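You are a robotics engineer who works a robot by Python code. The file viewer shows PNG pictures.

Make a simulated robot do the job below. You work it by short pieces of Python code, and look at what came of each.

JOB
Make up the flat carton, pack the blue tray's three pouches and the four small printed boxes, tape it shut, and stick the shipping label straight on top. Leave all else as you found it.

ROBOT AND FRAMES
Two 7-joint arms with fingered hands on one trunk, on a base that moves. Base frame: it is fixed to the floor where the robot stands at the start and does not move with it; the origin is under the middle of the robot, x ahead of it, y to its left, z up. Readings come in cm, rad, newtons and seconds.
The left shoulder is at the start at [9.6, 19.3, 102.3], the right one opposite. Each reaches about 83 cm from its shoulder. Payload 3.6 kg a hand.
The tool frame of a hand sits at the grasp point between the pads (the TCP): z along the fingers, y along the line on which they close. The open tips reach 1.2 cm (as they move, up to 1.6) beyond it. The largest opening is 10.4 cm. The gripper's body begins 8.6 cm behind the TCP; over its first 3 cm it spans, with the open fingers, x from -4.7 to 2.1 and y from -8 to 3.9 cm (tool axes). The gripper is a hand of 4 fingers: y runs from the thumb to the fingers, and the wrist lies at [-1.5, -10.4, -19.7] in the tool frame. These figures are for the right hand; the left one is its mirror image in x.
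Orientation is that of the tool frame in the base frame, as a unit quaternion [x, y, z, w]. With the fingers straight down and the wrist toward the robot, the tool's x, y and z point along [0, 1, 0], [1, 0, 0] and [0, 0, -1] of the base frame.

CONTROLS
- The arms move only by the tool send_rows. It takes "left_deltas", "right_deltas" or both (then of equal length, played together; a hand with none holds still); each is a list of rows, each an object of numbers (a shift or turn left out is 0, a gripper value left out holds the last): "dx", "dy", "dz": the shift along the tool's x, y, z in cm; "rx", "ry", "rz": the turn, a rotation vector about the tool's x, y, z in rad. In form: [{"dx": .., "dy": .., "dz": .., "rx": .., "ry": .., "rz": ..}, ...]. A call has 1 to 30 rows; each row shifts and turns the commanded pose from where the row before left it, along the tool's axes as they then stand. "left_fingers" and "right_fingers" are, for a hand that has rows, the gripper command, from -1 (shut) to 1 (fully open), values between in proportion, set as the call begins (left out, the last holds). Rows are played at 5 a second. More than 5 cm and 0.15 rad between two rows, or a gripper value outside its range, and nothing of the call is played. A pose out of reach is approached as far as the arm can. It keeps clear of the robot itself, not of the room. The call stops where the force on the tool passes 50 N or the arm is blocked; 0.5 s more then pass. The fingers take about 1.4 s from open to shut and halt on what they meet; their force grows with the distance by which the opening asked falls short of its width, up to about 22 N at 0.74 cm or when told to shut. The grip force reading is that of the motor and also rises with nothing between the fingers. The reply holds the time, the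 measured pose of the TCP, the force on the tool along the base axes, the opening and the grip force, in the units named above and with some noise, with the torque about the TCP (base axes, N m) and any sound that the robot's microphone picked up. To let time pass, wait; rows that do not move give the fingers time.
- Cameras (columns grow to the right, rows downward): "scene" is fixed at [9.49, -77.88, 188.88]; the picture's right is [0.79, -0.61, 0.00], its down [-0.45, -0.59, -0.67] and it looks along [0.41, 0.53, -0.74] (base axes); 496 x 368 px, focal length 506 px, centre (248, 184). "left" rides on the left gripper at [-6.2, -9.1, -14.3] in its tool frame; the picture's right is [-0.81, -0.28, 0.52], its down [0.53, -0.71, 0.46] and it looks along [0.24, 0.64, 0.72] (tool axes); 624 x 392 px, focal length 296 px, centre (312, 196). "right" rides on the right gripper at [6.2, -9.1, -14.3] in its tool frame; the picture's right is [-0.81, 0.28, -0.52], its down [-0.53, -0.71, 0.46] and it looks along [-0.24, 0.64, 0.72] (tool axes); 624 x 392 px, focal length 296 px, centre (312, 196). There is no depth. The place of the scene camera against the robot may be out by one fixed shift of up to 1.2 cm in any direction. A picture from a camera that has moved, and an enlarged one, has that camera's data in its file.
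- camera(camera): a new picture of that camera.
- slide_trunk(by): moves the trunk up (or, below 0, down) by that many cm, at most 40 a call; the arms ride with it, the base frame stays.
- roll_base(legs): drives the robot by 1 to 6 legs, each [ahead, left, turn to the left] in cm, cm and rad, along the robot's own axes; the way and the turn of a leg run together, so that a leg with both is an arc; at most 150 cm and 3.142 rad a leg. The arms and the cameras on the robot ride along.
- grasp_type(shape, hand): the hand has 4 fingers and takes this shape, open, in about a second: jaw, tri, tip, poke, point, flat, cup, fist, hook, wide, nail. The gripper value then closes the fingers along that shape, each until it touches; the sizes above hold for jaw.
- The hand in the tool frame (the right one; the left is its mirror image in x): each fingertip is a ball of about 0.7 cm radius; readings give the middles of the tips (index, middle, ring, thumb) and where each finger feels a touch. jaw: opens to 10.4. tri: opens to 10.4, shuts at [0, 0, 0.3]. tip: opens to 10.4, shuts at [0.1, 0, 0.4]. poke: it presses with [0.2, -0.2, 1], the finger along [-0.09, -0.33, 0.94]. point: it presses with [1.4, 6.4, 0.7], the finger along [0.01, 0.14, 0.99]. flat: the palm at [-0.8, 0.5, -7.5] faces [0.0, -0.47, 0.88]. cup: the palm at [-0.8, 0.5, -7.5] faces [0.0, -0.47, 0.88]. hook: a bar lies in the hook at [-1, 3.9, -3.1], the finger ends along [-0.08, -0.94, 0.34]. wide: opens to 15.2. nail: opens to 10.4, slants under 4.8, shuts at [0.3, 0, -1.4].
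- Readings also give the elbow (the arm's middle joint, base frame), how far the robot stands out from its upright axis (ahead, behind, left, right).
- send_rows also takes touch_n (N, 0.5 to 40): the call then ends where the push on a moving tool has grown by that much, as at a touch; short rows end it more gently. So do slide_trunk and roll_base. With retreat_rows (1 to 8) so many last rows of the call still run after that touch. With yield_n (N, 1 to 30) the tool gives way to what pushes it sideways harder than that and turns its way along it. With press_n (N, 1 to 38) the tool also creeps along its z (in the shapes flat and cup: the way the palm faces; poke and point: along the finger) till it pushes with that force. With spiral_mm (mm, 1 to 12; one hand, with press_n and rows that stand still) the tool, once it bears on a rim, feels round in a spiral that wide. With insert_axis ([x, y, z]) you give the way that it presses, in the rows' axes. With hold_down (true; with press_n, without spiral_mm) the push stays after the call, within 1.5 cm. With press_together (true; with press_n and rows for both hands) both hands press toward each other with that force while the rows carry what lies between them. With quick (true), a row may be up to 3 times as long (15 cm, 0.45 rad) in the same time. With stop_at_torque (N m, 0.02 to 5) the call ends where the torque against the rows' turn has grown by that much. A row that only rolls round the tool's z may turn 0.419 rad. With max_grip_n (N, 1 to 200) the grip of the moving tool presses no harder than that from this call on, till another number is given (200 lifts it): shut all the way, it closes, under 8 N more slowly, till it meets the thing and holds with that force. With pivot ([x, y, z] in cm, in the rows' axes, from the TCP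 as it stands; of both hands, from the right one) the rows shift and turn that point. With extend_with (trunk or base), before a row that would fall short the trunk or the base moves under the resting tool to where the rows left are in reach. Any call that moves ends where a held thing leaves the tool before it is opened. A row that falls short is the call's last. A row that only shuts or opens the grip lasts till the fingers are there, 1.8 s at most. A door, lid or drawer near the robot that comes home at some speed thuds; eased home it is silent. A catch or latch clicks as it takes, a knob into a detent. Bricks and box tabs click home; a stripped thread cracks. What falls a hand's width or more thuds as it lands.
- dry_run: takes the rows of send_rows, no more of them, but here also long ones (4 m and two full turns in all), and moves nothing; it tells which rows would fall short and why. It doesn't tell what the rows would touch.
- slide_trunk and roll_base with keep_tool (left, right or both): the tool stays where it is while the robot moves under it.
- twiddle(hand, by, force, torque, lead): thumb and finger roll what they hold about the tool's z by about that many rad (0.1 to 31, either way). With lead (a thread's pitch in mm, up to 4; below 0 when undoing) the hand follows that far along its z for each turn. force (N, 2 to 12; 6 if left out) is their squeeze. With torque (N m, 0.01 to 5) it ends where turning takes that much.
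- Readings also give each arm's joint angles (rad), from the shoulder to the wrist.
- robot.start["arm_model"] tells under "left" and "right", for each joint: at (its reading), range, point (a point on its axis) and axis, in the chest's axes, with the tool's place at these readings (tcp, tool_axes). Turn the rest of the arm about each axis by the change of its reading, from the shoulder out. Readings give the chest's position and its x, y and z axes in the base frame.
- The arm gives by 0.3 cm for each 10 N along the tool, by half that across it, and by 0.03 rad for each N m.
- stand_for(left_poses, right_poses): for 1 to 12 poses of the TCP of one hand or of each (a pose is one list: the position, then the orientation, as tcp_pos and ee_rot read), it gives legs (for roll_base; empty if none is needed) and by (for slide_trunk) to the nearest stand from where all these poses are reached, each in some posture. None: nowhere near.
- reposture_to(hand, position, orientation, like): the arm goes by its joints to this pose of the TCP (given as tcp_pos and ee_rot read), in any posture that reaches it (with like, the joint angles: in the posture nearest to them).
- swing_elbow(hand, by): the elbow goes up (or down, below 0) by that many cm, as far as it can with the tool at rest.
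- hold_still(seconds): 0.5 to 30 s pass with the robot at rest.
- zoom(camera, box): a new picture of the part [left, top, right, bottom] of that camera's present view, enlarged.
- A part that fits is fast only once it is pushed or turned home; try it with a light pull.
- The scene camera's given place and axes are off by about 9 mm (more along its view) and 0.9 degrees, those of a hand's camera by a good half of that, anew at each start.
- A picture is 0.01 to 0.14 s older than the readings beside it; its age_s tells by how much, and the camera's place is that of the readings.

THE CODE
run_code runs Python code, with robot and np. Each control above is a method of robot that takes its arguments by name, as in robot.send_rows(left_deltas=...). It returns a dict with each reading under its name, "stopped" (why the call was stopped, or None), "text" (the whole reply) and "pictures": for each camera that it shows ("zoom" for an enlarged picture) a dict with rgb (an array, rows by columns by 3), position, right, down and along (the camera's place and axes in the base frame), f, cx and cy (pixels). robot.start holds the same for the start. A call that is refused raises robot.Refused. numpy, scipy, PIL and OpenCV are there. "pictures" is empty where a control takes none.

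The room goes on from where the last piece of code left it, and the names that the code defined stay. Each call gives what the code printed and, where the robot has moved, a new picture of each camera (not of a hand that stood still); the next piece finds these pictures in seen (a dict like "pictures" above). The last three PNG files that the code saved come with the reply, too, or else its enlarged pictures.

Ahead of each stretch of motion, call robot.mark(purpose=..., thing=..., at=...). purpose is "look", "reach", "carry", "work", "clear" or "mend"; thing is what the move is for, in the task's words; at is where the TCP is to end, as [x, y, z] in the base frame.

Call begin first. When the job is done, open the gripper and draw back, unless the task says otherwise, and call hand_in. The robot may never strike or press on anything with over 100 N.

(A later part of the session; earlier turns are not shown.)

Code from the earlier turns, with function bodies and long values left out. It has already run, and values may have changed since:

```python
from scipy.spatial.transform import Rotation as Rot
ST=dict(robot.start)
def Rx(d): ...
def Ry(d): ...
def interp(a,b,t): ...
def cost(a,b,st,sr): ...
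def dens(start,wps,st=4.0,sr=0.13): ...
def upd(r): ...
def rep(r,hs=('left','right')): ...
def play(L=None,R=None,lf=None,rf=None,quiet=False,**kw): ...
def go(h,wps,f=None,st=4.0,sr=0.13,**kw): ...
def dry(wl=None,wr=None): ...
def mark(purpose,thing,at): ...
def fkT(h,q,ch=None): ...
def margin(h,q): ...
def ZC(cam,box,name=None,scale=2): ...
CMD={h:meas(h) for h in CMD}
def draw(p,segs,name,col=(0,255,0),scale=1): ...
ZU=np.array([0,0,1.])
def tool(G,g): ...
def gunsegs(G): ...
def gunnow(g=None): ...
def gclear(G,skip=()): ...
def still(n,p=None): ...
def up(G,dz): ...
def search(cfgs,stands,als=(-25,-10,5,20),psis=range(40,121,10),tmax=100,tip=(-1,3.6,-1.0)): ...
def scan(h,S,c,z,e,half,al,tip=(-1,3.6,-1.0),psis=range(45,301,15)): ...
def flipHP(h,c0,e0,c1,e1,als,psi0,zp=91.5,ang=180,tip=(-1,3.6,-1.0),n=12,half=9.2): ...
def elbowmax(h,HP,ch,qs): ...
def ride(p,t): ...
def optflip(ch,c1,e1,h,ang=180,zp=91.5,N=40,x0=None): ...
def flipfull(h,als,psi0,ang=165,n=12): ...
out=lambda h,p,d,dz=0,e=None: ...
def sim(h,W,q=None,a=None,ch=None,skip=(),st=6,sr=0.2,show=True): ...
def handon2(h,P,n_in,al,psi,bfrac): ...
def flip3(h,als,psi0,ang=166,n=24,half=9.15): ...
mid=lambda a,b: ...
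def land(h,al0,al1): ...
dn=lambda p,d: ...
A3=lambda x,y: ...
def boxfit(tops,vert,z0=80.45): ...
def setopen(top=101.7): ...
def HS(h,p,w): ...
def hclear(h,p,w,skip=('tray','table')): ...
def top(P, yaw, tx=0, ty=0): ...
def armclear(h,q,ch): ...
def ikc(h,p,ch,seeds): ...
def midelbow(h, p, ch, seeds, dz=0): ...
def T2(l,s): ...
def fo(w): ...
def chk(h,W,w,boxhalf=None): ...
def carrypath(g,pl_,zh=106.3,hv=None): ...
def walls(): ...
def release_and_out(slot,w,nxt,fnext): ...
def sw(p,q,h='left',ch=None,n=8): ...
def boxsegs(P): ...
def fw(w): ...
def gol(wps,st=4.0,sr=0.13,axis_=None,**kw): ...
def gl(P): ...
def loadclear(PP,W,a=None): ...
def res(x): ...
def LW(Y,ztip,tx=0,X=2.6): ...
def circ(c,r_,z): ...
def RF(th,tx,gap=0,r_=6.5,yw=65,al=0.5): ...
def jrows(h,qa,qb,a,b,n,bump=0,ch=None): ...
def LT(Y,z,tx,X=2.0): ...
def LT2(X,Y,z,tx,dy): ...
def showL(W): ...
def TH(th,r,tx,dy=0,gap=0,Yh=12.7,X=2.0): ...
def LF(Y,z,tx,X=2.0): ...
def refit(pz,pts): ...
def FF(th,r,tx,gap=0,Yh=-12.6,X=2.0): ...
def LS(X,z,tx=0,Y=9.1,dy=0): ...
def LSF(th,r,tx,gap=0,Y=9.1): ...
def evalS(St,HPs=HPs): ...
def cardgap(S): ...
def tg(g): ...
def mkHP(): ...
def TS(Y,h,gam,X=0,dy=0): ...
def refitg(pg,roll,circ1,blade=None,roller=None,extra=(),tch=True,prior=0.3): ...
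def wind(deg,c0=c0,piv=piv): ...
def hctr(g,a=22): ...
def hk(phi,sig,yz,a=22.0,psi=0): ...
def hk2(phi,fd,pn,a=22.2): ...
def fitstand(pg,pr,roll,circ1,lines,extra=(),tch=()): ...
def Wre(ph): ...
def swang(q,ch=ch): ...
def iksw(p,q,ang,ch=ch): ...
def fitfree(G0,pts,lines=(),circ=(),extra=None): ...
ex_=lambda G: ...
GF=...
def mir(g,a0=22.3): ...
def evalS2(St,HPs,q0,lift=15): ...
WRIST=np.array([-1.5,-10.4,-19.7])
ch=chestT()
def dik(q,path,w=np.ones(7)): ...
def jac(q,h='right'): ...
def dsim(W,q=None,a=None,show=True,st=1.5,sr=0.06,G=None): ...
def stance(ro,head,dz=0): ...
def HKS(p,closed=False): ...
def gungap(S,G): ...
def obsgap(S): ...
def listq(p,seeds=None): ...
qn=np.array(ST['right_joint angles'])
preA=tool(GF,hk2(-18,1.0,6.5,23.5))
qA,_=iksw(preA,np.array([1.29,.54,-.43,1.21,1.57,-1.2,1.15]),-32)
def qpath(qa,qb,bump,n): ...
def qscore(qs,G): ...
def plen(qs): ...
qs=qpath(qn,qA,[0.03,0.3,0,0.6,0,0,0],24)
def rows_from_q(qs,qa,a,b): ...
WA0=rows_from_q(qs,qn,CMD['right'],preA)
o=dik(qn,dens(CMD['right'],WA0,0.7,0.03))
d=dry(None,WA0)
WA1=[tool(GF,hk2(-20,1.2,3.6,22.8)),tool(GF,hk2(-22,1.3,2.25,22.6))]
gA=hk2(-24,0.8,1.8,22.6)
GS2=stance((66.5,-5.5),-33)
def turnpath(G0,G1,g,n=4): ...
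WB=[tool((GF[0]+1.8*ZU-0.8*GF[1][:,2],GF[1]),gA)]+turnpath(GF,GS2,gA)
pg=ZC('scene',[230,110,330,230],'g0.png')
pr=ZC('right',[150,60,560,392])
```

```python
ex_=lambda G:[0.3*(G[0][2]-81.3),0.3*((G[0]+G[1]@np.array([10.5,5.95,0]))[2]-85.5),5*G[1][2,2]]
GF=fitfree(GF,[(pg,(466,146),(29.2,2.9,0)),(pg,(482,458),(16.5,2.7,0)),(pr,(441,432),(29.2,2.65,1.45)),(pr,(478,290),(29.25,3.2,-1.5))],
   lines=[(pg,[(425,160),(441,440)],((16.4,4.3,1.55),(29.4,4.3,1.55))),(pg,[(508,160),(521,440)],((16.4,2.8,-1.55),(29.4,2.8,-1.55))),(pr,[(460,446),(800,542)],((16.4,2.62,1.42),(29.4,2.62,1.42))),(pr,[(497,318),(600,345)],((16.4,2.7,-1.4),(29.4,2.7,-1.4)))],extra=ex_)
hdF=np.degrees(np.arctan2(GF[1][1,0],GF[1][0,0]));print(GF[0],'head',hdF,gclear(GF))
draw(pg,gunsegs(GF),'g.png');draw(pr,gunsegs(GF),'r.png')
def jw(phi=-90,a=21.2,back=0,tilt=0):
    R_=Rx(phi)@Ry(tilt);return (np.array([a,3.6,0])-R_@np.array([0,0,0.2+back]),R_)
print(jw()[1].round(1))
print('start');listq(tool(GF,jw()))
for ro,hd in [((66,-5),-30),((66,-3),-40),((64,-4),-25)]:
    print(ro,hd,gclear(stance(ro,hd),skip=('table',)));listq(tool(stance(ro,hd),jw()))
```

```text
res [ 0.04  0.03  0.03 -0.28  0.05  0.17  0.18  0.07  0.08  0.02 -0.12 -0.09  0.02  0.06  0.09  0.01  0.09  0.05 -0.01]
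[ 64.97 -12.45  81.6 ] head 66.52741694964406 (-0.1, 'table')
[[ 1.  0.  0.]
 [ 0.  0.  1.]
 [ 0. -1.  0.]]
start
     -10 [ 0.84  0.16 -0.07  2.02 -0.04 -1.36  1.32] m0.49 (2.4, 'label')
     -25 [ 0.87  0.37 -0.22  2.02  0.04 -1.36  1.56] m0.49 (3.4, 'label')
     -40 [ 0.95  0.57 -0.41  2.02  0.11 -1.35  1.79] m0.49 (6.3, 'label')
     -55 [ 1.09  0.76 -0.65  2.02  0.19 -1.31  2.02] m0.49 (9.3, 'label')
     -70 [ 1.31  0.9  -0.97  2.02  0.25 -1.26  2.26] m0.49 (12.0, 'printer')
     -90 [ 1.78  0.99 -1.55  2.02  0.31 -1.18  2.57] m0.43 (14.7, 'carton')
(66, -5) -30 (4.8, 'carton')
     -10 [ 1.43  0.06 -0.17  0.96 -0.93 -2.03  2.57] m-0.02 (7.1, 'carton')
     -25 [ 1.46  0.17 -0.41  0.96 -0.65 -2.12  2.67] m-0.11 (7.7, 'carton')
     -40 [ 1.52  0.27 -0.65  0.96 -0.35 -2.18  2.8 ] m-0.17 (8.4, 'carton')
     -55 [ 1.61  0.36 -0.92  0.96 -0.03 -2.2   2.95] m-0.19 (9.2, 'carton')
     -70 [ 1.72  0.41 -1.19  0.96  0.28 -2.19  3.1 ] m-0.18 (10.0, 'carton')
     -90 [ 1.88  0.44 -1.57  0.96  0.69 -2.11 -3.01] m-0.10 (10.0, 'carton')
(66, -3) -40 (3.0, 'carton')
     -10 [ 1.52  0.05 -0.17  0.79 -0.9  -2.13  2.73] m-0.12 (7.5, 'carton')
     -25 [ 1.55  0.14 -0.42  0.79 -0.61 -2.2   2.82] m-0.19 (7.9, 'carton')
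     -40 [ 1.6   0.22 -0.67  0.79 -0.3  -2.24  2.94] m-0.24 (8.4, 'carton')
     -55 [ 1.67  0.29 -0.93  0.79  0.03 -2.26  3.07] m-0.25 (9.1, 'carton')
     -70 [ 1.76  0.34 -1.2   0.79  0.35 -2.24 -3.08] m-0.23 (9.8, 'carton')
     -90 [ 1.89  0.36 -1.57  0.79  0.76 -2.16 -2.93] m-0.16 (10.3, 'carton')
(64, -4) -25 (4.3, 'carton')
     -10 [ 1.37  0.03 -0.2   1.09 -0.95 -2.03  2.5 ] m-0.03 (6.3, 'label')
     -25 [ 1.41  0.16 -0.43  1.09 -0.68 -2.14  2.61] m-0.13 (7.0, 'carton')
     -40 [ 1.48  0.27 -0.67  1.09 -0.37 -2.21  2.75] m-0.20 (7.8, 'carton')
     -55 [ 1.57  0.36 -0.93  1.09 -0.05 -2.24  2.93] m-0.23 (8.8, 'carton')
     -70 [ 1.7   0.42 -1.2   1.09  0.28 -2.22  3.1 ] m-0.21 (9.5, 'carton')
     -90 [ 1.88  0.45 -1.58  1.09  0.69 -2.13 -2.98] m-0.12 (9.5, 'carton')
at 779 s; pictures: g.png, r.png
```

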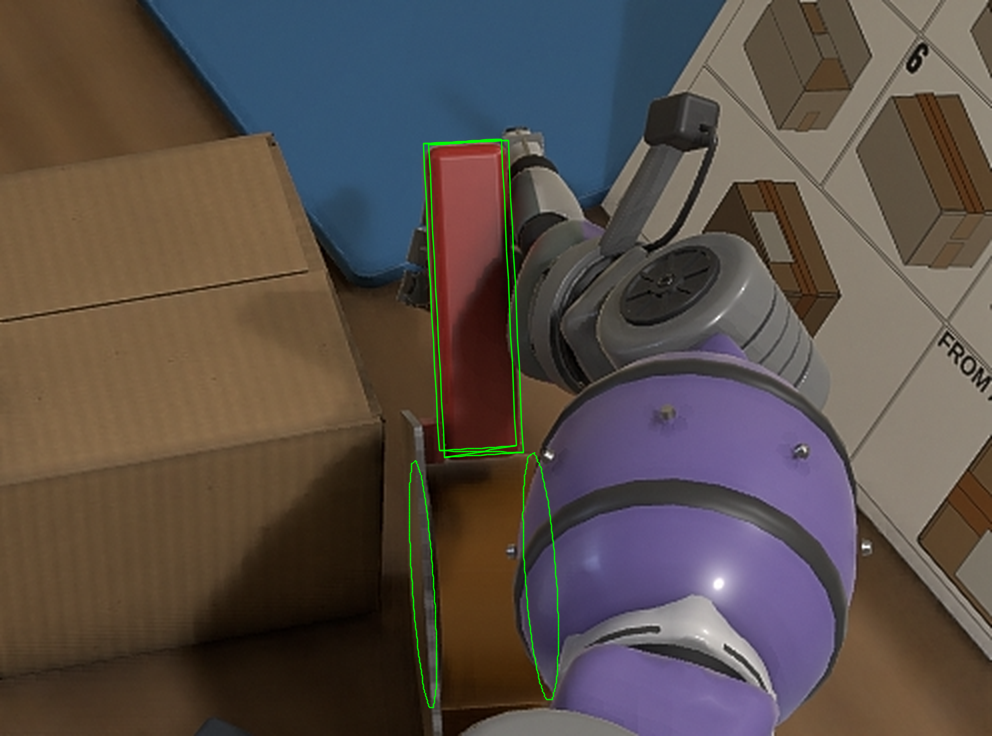

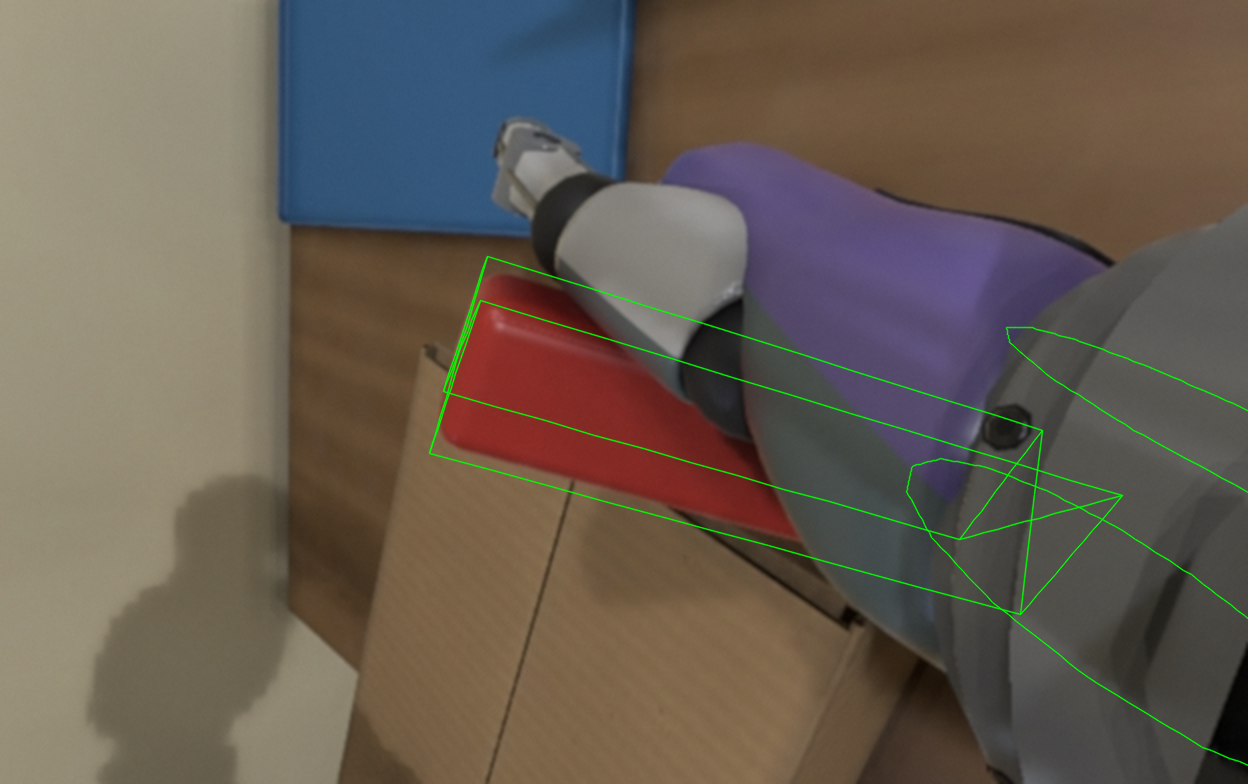

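```python
def bestq(p):
    o=[]
    for ang in(-25,-40,-55,-70,-85):
        for s in [(0,-1.0,2.0),(2,-0.8,0.5),(-1,-0.8,-1.0),(1.5,-1.2,-1.5)]:
            q,c_=iksw(p,np.array([1.2,0.3,-0.4,1.3,*s]),ang)
            if c_<1e-3:
                if q[5]>0:q[4:]+=[np.pi,-2*q[5],np.pi]
                q[[4,6]]=(q[[4,6]]+np.pi)%(2*np.pi)-np.pi;o.append((ang,q));break
    return o
def fmtq(o): return [(a,q[3:].round(1).tolist(),round(margin('right',q),2)) for a,q in o[1::2]]
for nm,g in [('tilt+25',jw(tilt=25)),('tilt-25',jw(tilt=-25)),('mirror',mir(jw(),21.2)),('mirror+25',mir(jw(tilt=25),21.2)),('mirror-25',mir(jw(tilt=-25),21.2))]:
    print(nm,'wrist',(g[0]+g[1]@WRIST).round(0))
    for G in (GF,stance((66,-7),15),stance((66,-5),-30)):
        print('    ',fmtq(bestq(tool(G,g))))
```

```text
tilt+25 wrist [ 11. -14.  10.]
     [(-40, [2.0, -0.2, -0.8, 2.2], 0.51), (-70, [2.0, -0.3, -0.9, 2.8], 0.25)]
     [(-40, [1.5, -0.7, -1.6, 2.7], 0.26), (-70, [1.5, -0.3, -1.7, 3.1], -0.06)]
     [(-40, [0.9, -0.7, -2.1, 3.0], -0.07), (-70, [0.9, -0.1, -2.2, -3.0], -0.17)]
tilt-25 wrist [ 28. -15.  10.]
     [(-40, [1.8, 0.2, -1.8, 1.5], 0.22), (-70, [1.8, 0.5, -1.6, 1.9], 0.38)]
     [(-40, [1.1, -0.1, -1.9, 2.1], 0.06), (-70, [1.1, 0.5, -1.9, 2.4], 0.12)]
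     [(-40, [0.7, 0.0, -2.2, 2.6], -0.16), (-70, [0.7, 0.6, -2.1, 2.8], -0.11)]
mirror wrist [23. 24. 10.]
     []
     []
     []
mirror+25 wrist [31. 21. 10.]
     []
     []
     []
mirror-25 wrist [14. 22. 10.]
     []
     []
     []
at 779 s; pictures: none, as the robot has not moved
```

```python
def mirb(g,a0):
    M=Ry(180);c_=np.array([a0,3.6,0]);return (c_+M@(g[0]-c_),M@g[1])
for nm,g in [('mirb',mirb(jw(),22.5)),('mirb+25',mirb(jw(tilt=25),22.5)),('mirb-25',mirb(jw(tilt=-25),22.5))]:
    print(nm,'wrist',(g[0]+g[1]@WRIST).round(0))
    for G in (GF,stance((66,-7),15),stance((66,-5),-30)):
        print('    ',fmtq(bestq(tool(G,g))))
print(np.array(ST['right_joint angles']))
```

```text
mirb wrist [ 25. -16. -10.]
     [(-40, [1.1, 1.7, -1.6, -2.2], 0.45), (-70, [1.1, 2.2, -1.3, -2.4], 0.65)]
     [(-40, [1.4, 1.2, -1.0, -1.5], 0.96), (-70, [1.4, 1.5, -0.7, -1.4], 1.09)]
     [(-40, [1.8, 0.3, -1.3, -0.6], 0.68), (-70, [1.8, 0.4, -1.1, -0.1], 0.68)]
mirb+25 wrist [ 34. -14. -10.]
     [(-40, [0.8, 1.5, -1.8, -2.1], 0.17), (-70, [0.8, 2.0, -1.6, -2.1], 0.37)]
     [(-40, [0.9, 1.3, -1.4, -1.4], 0.63), (-70, [0.9, 1.8, -1.1, -1.4], 0.88)]
     [(-40, [1.6, 0.8, -1.4, -0.5], 0.61), (-70, [1.6, 1.0, -1.1, -0.3], 0.91)]
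mirb-25 wrist [ 17. -15. -10.]
     [(-40, [1.2, 2.0, -1.3, -2.7], 0.35), (-70, [1.2, 2.5, -1.1, -2.9], 0.15)]
     [(-40, [1.6, 1.1, -0.6, -1.8], 0.93), (-70, [1.6, 1.1, -0.3, -1.4], 0.93)]
     [(-40, [1.9, -0.2, -1.0, -0.6], 0.62), (-70, [1.9, -0.2, -1.1, -0.1], 0.62)]
[ 1.72  0.8  -1.36  1.18  2.34 -0.81  0.94]
at 779 s; pictures: none, as the robot has not moved
```

```python
gj=mirb(jw(),22.0);gj=(gj[0]+np.array([-0.6,0,0]),gj[1]);print([ (gj[0]+gj[1]@np.array(t)).round(1).tolist() for t in [(0.6,2.3,.4),(-2.7,2.3,0),(0,-2.3,.3)]])
preJ=tool(GF,(gj[0]+np.array([0,-6.5,0]),gj[1]))
qn=np.array(ST['right_joint angles']);Wout=[(CMD['right'][0]-3.0*GF[1][:,2]+1.0*ZU,CMD['right'][1])]
qo=dsim(Wout);print(gungap(HKS(Wout[0]),GF))
qJ,_=iksw(preJ,np.array([1.5,.7,-1.0,1.1,2.2,-1.3,-2.4]),-72);print(qJ.round(2),margin('right',qJ))
res_=[]
for b1 in(-0.1,0,0.15):
  for b2 in(0,0.15,0.3):
    for b4 in(0,0.3):
      for b6 in(0,0.3):
        qs=qpath(qo,qJ,[b1,b2,0,b4,0,b6,0],16);s=qscore(qs,GF);res_.append((round(min(s.min(),3.0),1),-round(plen([qo]+qs)),(b1,b2,b4,b6),s.round(1).tolist()))
for x in sorted(res_,reverse=True)[:6]:print(x)
print(gungap(HS('right',preJ,10.4),GF),gungap(HS('right',tool(GF,gj),7),GF),obsgap(HS('right',tool(GF,gj),7)))
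```

```text
[[21.6, 3.8, 2.3], [24.9, 3.4, 2.3], [22.2, 3.7, -2.3]]
   [73.  9. 98.] [ 1.7  0.8 -1.3  1.   2.4 -0.9  0.9] e0.0 m0.50 (14.3, 'printer') (1.4, 'carton', 6) elb [ 54. -29. 110.]
(2.8, 0, 28)
[ 1.64  0.99 -0.98  1.37  2.23 -1.3  -2.28] 0.6311788929598849
(3.0, -39, (0, 0.3, 0, 0.3), [3.2, 10.2, 8.3, 15.7, 8.0])
(3.0, -40, (-0.1, 0.3, 0, 0.3), [3.3, 9.2, 8.2, 15.7, 8.0])
(3.0, -43, (0.15, 0.3, 0, 0.3), [3.1, 12.0, 8.3, 15.7, 8.0])
(np.float64(2.8), -23, (0, 0.15, 0, 0.3), [2.8, 12.2, 7.4, 15.7, 8.0])
(np.float64(2.7), -25, (-0.1, 0.15, 0, 0.3), [2.7, 11.3, 6.9, 15.7, 8.0])
(np.float64(2.4), -30, (0.15, 0.15, 0, 0.3), [2.4, 13.8, 8.3, 15.7, 8.0])
(5.3, 1, 0) (2.0, 0, 6) (1.8, 'carton')
at 779 s; pictures: none, as the robot has not moved
```

```python
qs=qpath(qo,qJ,[0,0.17,0,0,0,0.3,0],26);WJ=rows_from_q(qs,qo,Wout[0],preJ);print(max(cost(a,b,5,0.15) for a,b in zip(Wout+WJ[:-1],WJ)))
o=dik(qo,dens(Wout[0],WJ,0.7,0.03));print(o[-1].round(2),qscore(o[1::3],GF))
ps_=dens(CMD['right'],Wout,1.2)+WJ;print(len(ps_))
d=dry(None,ps_)
if 'every row' in d['text'] and max(cost(a,b,5,0.15) for a,b in zip(Wout+WJ[:-1],WJ))<1:
    r=play(R=ps_,rf=1)
    r=upd(robot.grasp_type(shape='jaw',hand='right'));rep(r,['right'])
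pg=ZC('scene',[230,110,330,230],'g0.png');draw(pg,gunsegs(GF),'g.png')
pr=ZC('right',[100,40,524,392]);draw(pr,gunsegs(GF),'r.png')
```

```text
1.0191922350720868
[ 1.55  0.95 -0.84  1.36  2.15 -1.35 -2.25] [ 2.9  11.9   5.6  16.    8.03]
29
every row is in reach
right fingertips at the last pose, as now bent (base frame): [[66.2, -15.5, 102.6], [66.7, -15.1, 104.3], [67.6, -13.2, 104.7], [61.1, -15.0, 100.2]]
at 779 s; pictures: scene, g0.png, g.png, r.png
```

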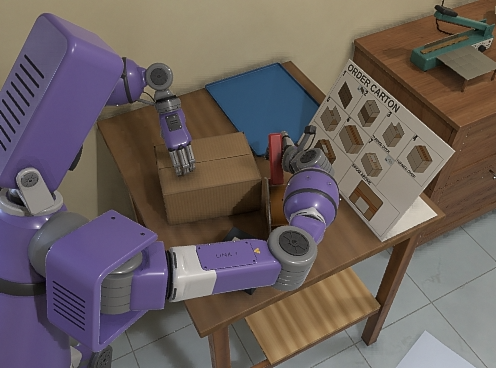

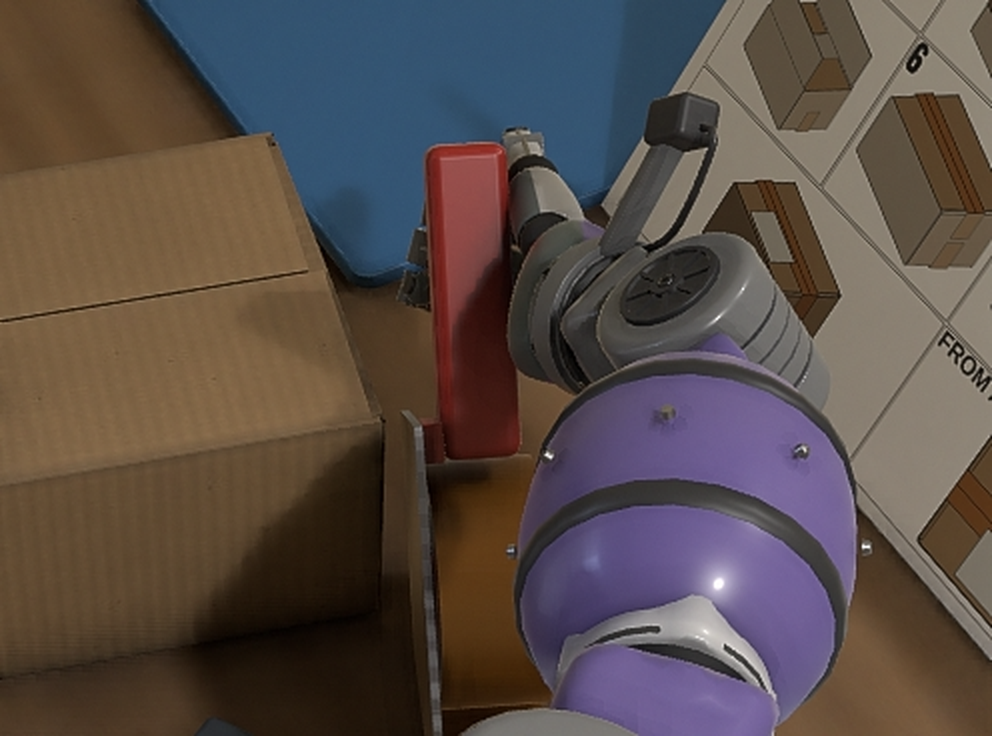

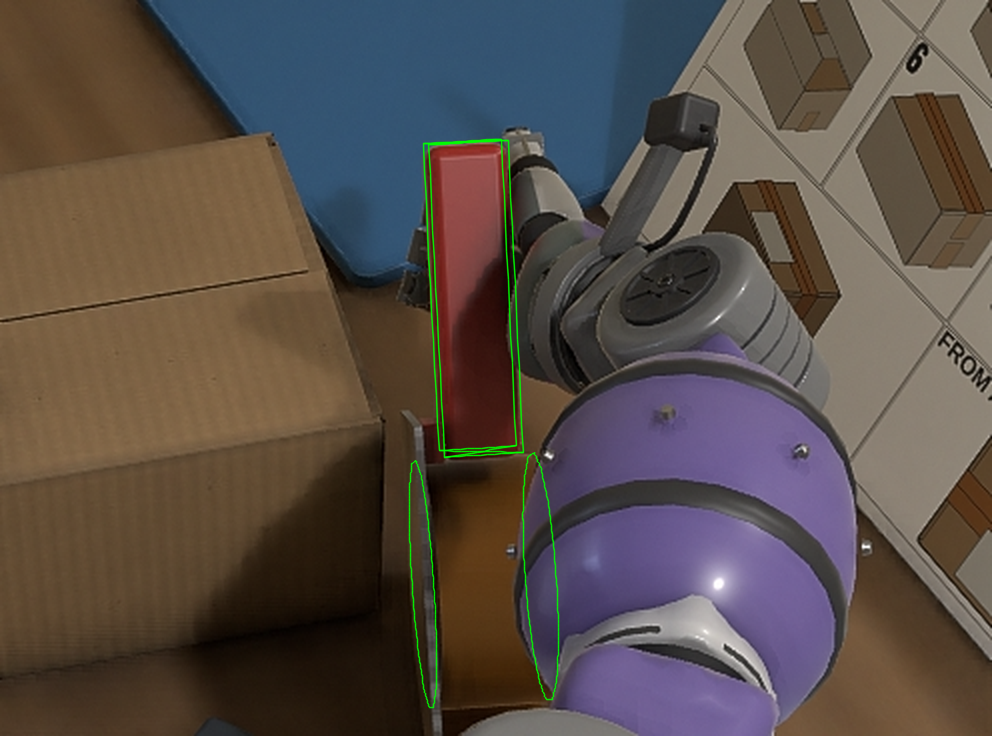

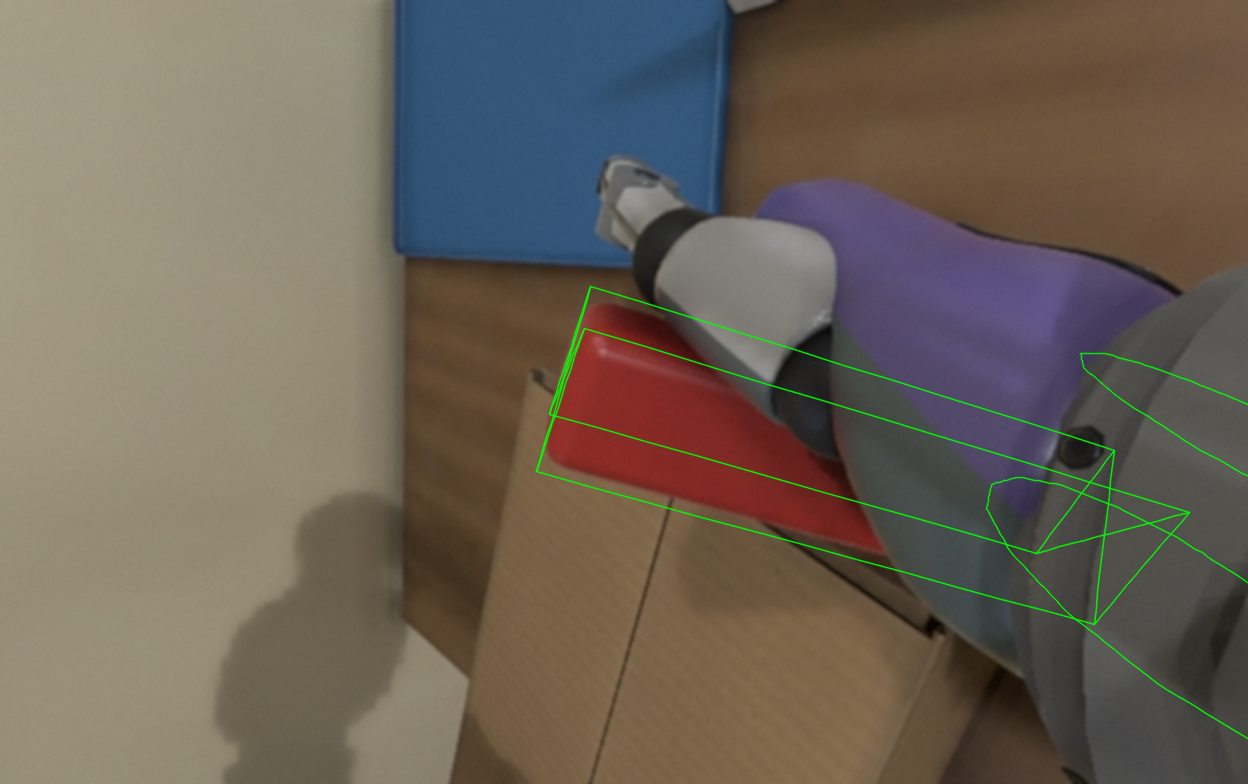

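```python
qs=qpath(qo,qJ,[0,0.17,0,0,0,0.3,0],30);WJ=rows_from_q(qs,qo,Wout[0],preJ)
r=play(R=still(1)+dens(CMD['right'],Wout,1.2),rf=1)
if not r['stopped']:
    r=play(R=WJ)
    r=upd(robot.grasp_type(shape='jaw',hand='right'));rep(r,['right'])
pg=ZC('scene',[230,110,330,230],'g0.png');draw(pg,gunsegs(GF),'g.png')
pr=ZC('right',[100,40,524,392]);draw(pr,gunsegs(GF),'r.png')
```

```text
t 780.6 stopped: None
  right p [73.06  8.83 98.19] err [ 0.08 -0.22  0.04] 0.0deg F [-0.15 -0.33 -0.4 ] M [-0.04 -0.02 -0.01] gap 4.02 grip 0.1 
      q [ 1.74  0.76 -1.32  1.02  2.36 -0.92  0.87] elbow [ 54.05 -29.64 109.82]
  > left_still pressing with: 16
  > left_touch: [[-0.94, 3.89, 1.07], [0.64, 3.61, 1.26], -, [-0.4, -4.25, 1.06]]
  > right joints allow a turn about the tool's z of: [0.698, -1.222]
  > stops so far: 1
t 787.2 stopped: None
  right p [ 69.95  -1.32 100.45] err [ 0.14 -0.04  0.02] 0.2deg F [0.07 0.21 0.7 ] M [-0.01  0.04  0.01] gap 4.02 grip 0.0 
      q [ 1.54  0.95 -0.82  1.35  2.14 -1.36 -2.25] elbow [ 52.04 -35.83 108.87]
  > left_still pressing with: 16
  > left_touch: [[-1.02, 4.2, 1.18], [0.69, 3.67, 1.24], -, [-0.35, -4.18, 1.11]]
  > right joints allow a turn about the tool's z of: [2.094, -1.396]
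  > stops so far: 1
t 788.1 stopped: None
  right p [ 69.94  -1.32 100.41] err [ 0.13 -0.04 -0.02] 0.3deg F [-0.13  0.18  0.4 ] M [0.   0.   0.01] gap 9.68 grip 0.1 
      q [ 1.54  0.95 -0.82  1.36  2.14 -1.36 -2.25] elbow [ 51.9  -36.12 109.12]
  > left_still pressing with: 16
  > left_touch: [[-0.88, 4.07, 1.21], [0.73, 3.65, 1.19], -, [-0.35, -4.28, 1.17]]
  > stops so far: 1
at 788 s; pictures: scene, right, g0.png, g.png, r.png
```

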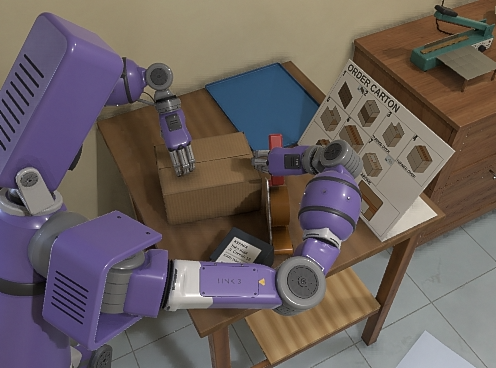

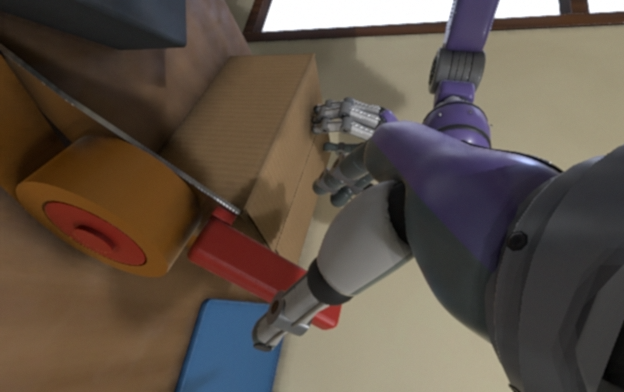

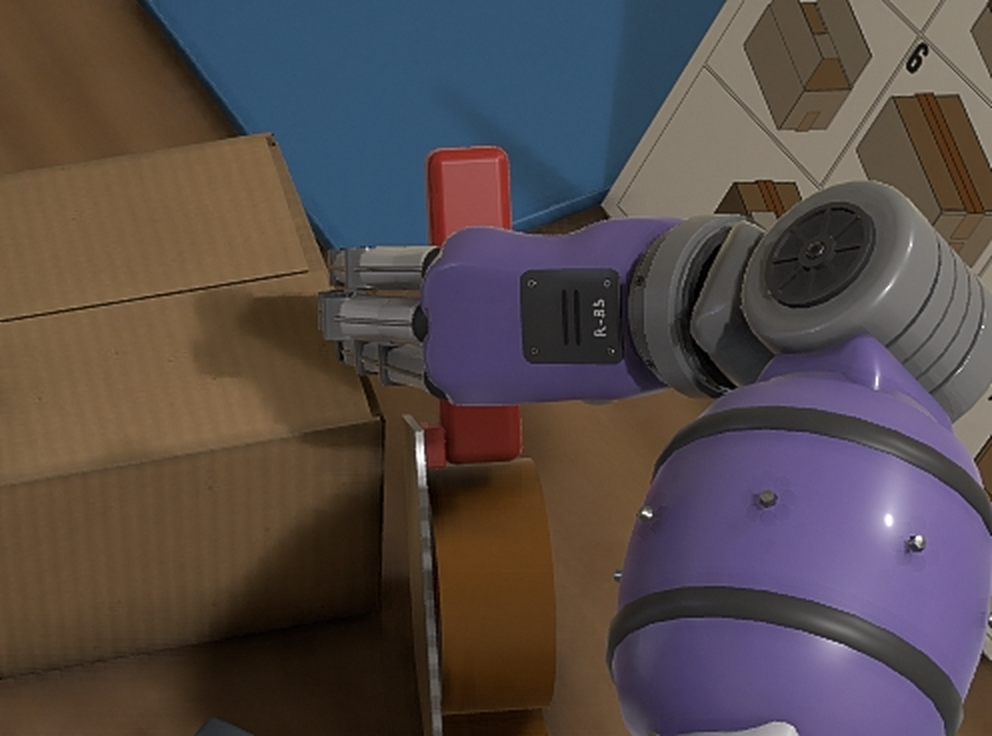

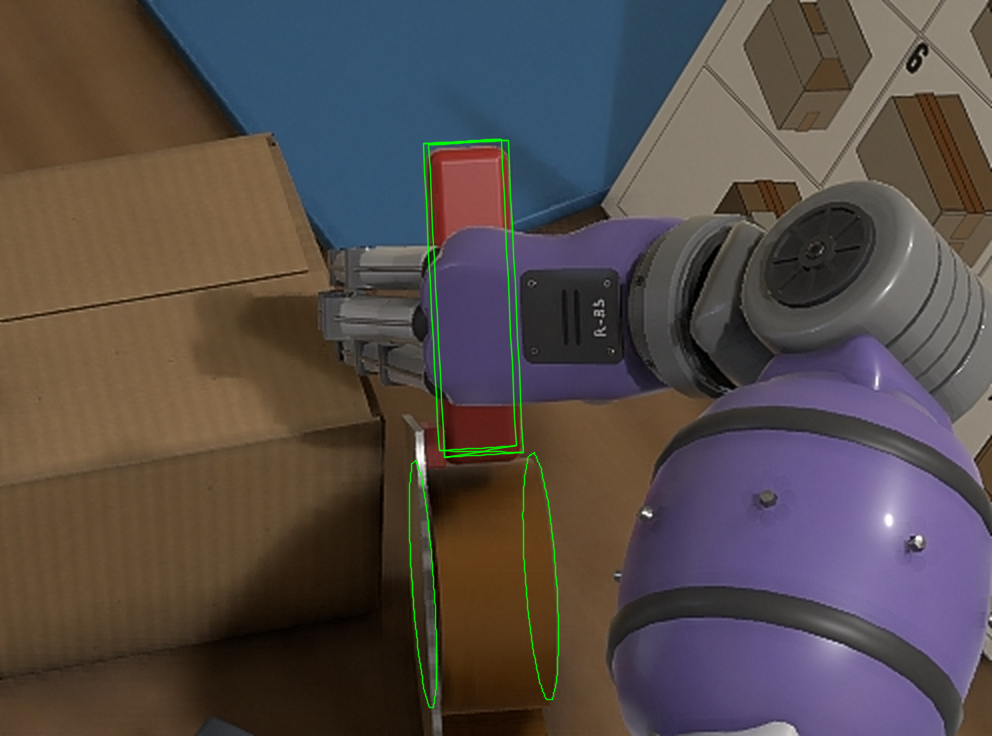

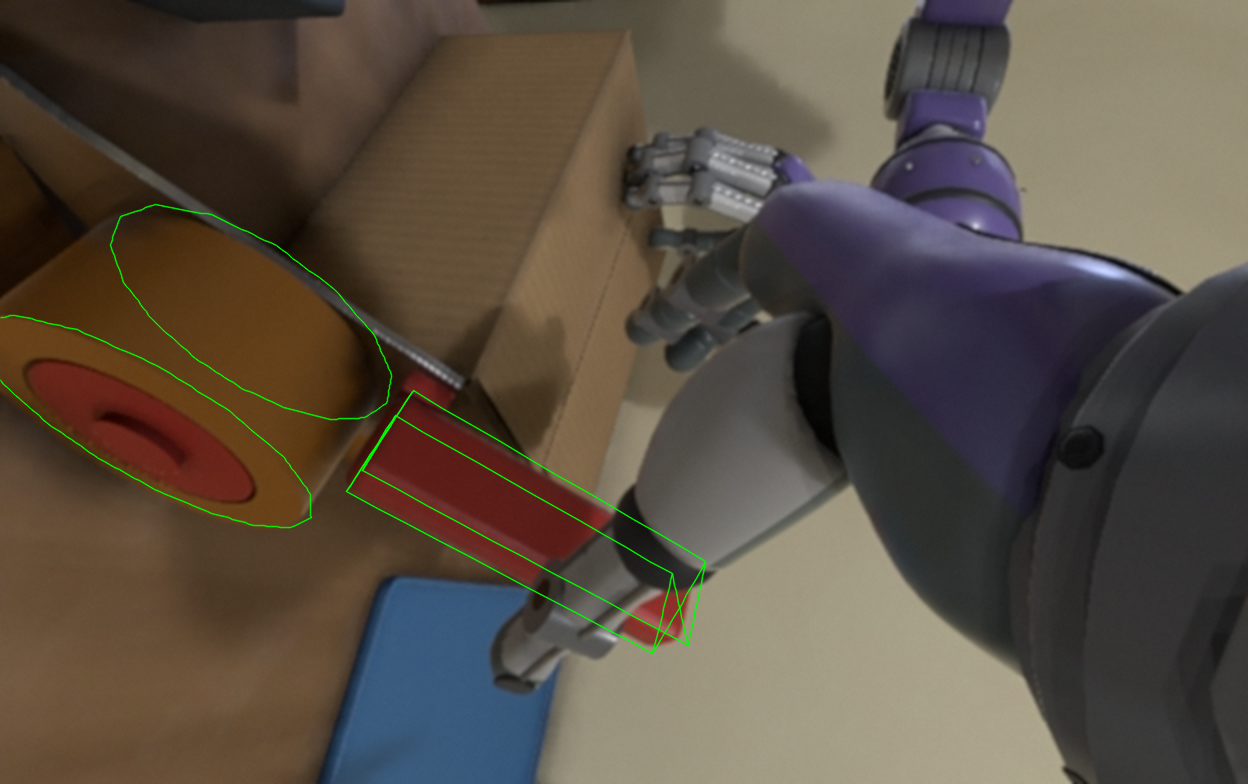

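```python
GF=(GF[0]-0.25*GF[1][:,0],GF[1])
r=go('right',[tool(GF,gj)],f=fo(6.2),st=1.5)
r=play(R=still(7),rf=-1);print(ST['right_fingertips'])
GS2=stance((66,-5),-33)
def turnG(t): 
    hd=hdF+(-33-hdF)*t;Pc=(GF[0]+GF[1]@np.array([21,3.6,0]))*(1-t)+(GS2[0]+GS2[1]@np.array([21,3.6,0]))*t+np.array([2.5,1.5,0])*np.sin(np.pi*t)
    G=stance((0,0),hd);return (Pc-G[1]@np.array([21,3.6,0]),G[1])
for t in np.linspace(0,1,6): print(turnG(t)[0].round(1),gclear(turnG(t),skip=('table',)))
WB=[tool(up(turnG(t),1.2),gj) for t in np.linspace(0,1,6)];dsim(WB);dry(None,WB)
pg=ZC('scene',[230,110,330,230],'g0.png');draw(pg,gunsegs(GF),'g.png')
pr=ZC('right',[100,40,524,392]);draw(pr,gunsegs(GF),'r.png')
```

```text
t 789.7 stopped: None
  right p [71.89  2.99 96.24] err [ 0.17 -0.08  0.25] 0.3deg F [0.01 1.12 0.1 ] M [0.   0.   0.02] gap 5.94 grip 0.0 
      q [ 1.55  0.78 -0.85  1.17  2.06 -1.34 -2.33] elbow [ 52.96 -30.95 106.93]
  > left_still pressing with: 16
  > left_touch: [[-1.06, 4.0, 1.13], [0.7, 3.73, 1.24], -, [-0.43, -4.34, 1.23]]
  > right joints allow a turn about the tool's z of: [2.269, -1.396]
  > stops so far: 1
t 792.9 stopped: None
  right p [71.68  3.05 96.23] err [-0.04 -0.03  0.24] 0.2deg F [ 0.28  0.76 -0.8 ] M [-0.04 -0.13  0.06] gap 2.68 grip 21.6 
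      q [ 1.55  0.78 -0.85  1.17  2.06 -1.34 -2.33] elbow [ 52.96 -30.95 106.93]
  > left_mean force: [0.05, 0.19, 16.59]
  > left_still pressing with: 16
  > left_touch: [[-0.96, 4.01, 1.23], [0.68, 3.6, 1.23], -, [-0.4, -4.21, 1.29]]
  > right_mean force: [0.37, -0.11, 0.09]
  > right_touch: [[0.53, 1.6, 0.41], [-1.09, 1.55, 0.32], [-2.68, 1.52, -0.02], [0.05, -1.89, 0.33]]
  > right joints allow a turn about the tool's z of: [2.269, -1.396]
  > stops so far: 1
[[0.53, 2.0, 0.45], [-1.14, 2.0, 0.39], [-2.81, 1.99, 0.06], [-0.06, -2.31, 0.3]]
[ 65.  -12.4  81.2] (0.7, 'carton')
[ 63.4 -11.7  81.2] (1.3, 'printer')
[62.6 -9.9 81.2] (1.8, 'printer')
[62.6 -7.8 81.3] (2.4, 'printer')
[63.6 -6.  81.3] (3.8, 'printer')
[66.  -5.  81.3] (4.9, 'carton')
   [72.  3. 97.] [ 1.6  0.8 -0.8  1.2  2.1 -1.3 -2.3] e0.0 m0.66 (16.8, 'printer') (3.1, 'carton', 0) elb [ 53. -32. 107.]
   [75.  1. 97.] [ 1.5  0.9 -0.8  1.4  2.  -1.  -2. ] e0.0 m0.72 (16.9, 'printer') (3.4, 'carton', 0) elb [ 51. -36. 107.]
   [78. -2. 97.] [ 1.5  1.1 -0.9  1.6  1.7 -0.7 -1.6] e0.0 m0.92 (17.8, 'printer') (5.9, 'carton', 1) elb [ 50. -39. 109.]
   [79. -6. 97.] [ 1.5  1.1 -1.   1.7  1.1 -0.6 -0.9] e0.0 m0.79 (18.6, 'printer') (8.4, 'carton', 1) elb [ 49. -41. 110.]
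   [ 80. -10.  97.] [ 1.4  1.1 -0.9  1.8  0.7 -0.8 -0.3] e0.0 m0.68 (17.9, 'printer') (10.8, 'carton', 2) elb [ 49. -41. 109.]
   [ 80. -14.  97.] [ 1.3  1.1 -0.9  1.9  0.4 -1.2  0. ] e0.0 m0.63 (17.1, 'printer') (11.9, 'printer', 18) elb [ 49. -41. 108.]
every row is in reach
right fingertips at the last pose, as now bent (base frame): [[78.0, -25.9, 96.7], [78.8, -26.6, 97.9], [79.4, -27.1, 99.5], [75.3, -29.2, 97.1]]
at 793 s; pictures: scene, right, g0.png, g.png, r.png
```

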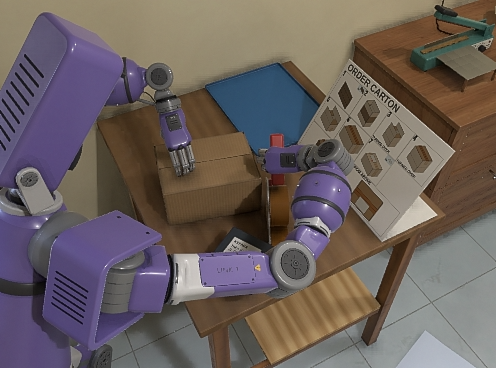

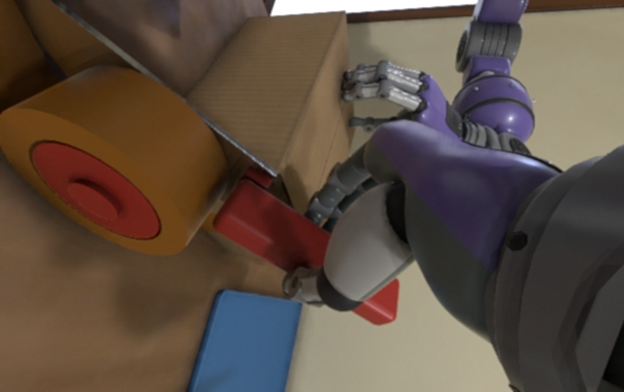

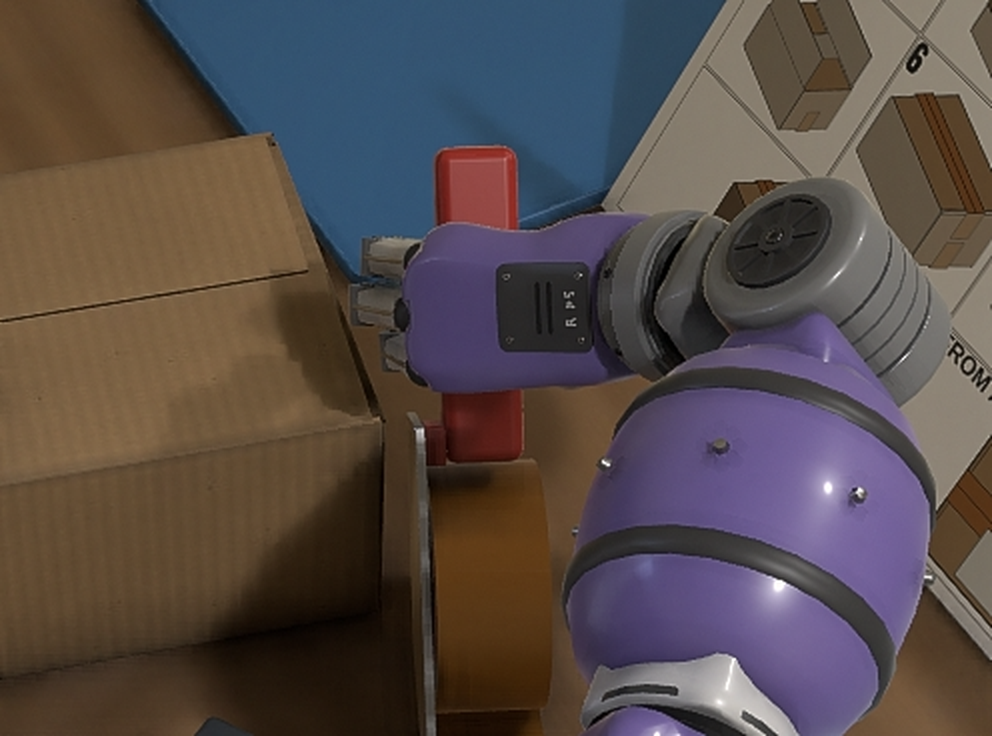

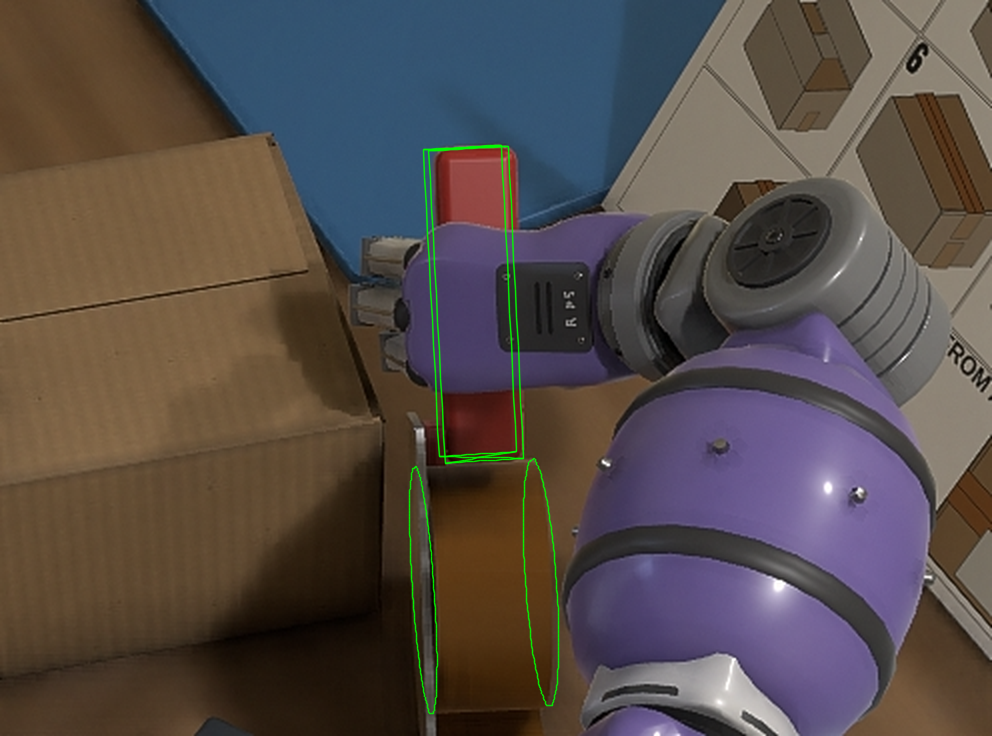

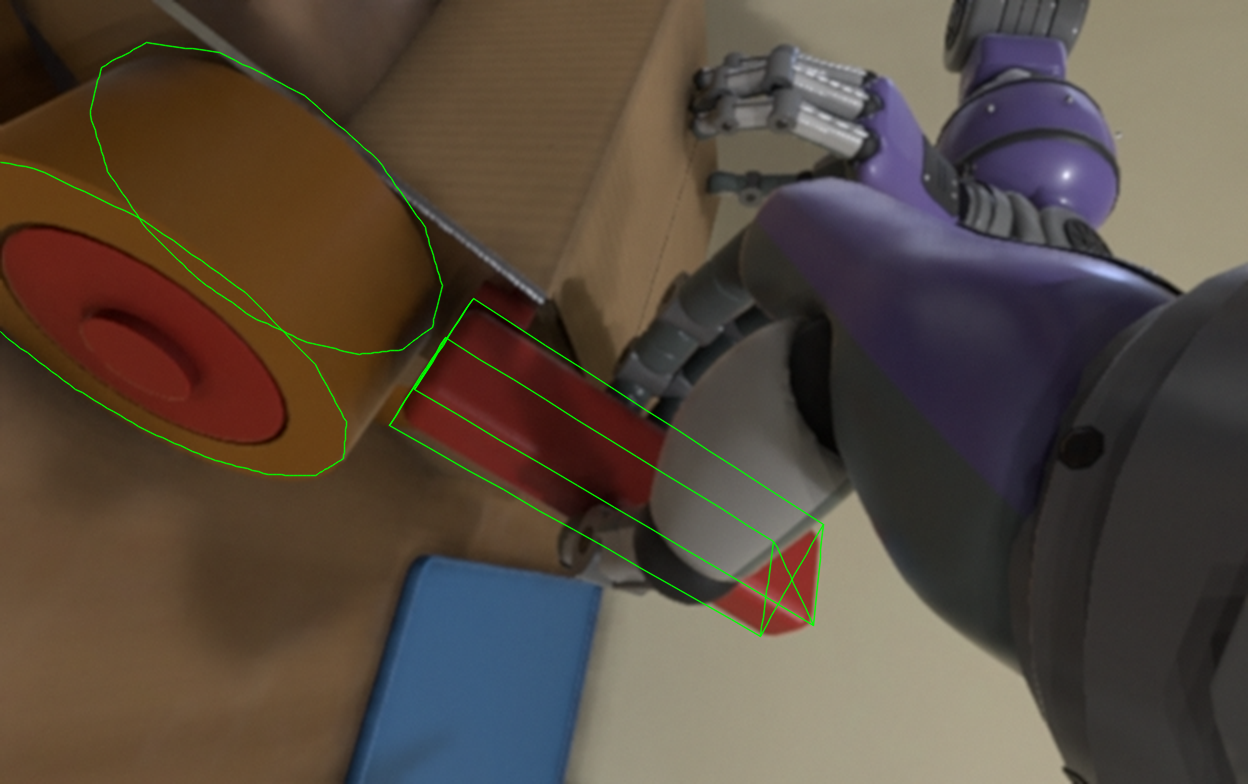

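```python
def turnG(t): 
    hd=hdF+(-33-hdF)*t;Pc=(GF[0]+GF[1]@np.array([21,3.6,0]))*(1-t)+(GS2[0]+GS2[1]@np.array([21,3.6,0]))*t+np.array([4.5,2.2,0])*np.sin(np.pi*t)
    G=stance((0,0),hd);return (Pc-G[1]@np.array([21,3.6,0]),G[1])
print([gclear(turnG(t),skip=('table',)) for t in np.linspace(0,1,7)])
WB=[tool(up(turnG(t),1.2),gj) for t in np.linspace(0,1,7)]
r=go('right',WB,st=2.0,sr=0.1)
pg=ZC('scene',[250,130,370,270],'g0.png');draw(pg,gunsegs(gunnow(gj)),'g.png')
pr=ZC('right',[0,0,424,352]);draw(pr,gunsegs(gunnow(gj)),'r.png')
```

```text
[(0.7, 'carton'), (2.3, 'printer'), (3.4, 'printer'), (4.1, 'printer'), (4.6, 'printer'), (5.2, 'printer'), (4.9, 'carton')]
t 797.2 stopped: None
  right p [ 80.23 -14.12  97.35] err [0.08 0.07 0.03] 0.2deg F [-0.23  0.77 -2.8 ] M [-0.04 -0.04  0.  ] gap 2.63 grip 21.9 
      q [ 1.4   1.1  -0.92  1.88  0.41 -1.15  0.03] elbow [ 49.35 -40.37 108.13]
  > left_still pressing with: 16
  > left_touch: [[-0.99, 3.99, 1.19], [0.72, 3.74, 1.18], -, [-0.4, -4.32, 1.13]]
  > right_touch: [[0.65, 1.64, 0.41], [-1.08, 1.5, 0.35], [-2.68, 1.55, -0.04], [-0.18, -1.69, 0.3]]
  > right joints allow a turn about the tool's z of: [3.665, -3.316]
  > stops so far: 1
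at 797 s; pictures: scene, right, g0.png, g.png, r.png
```

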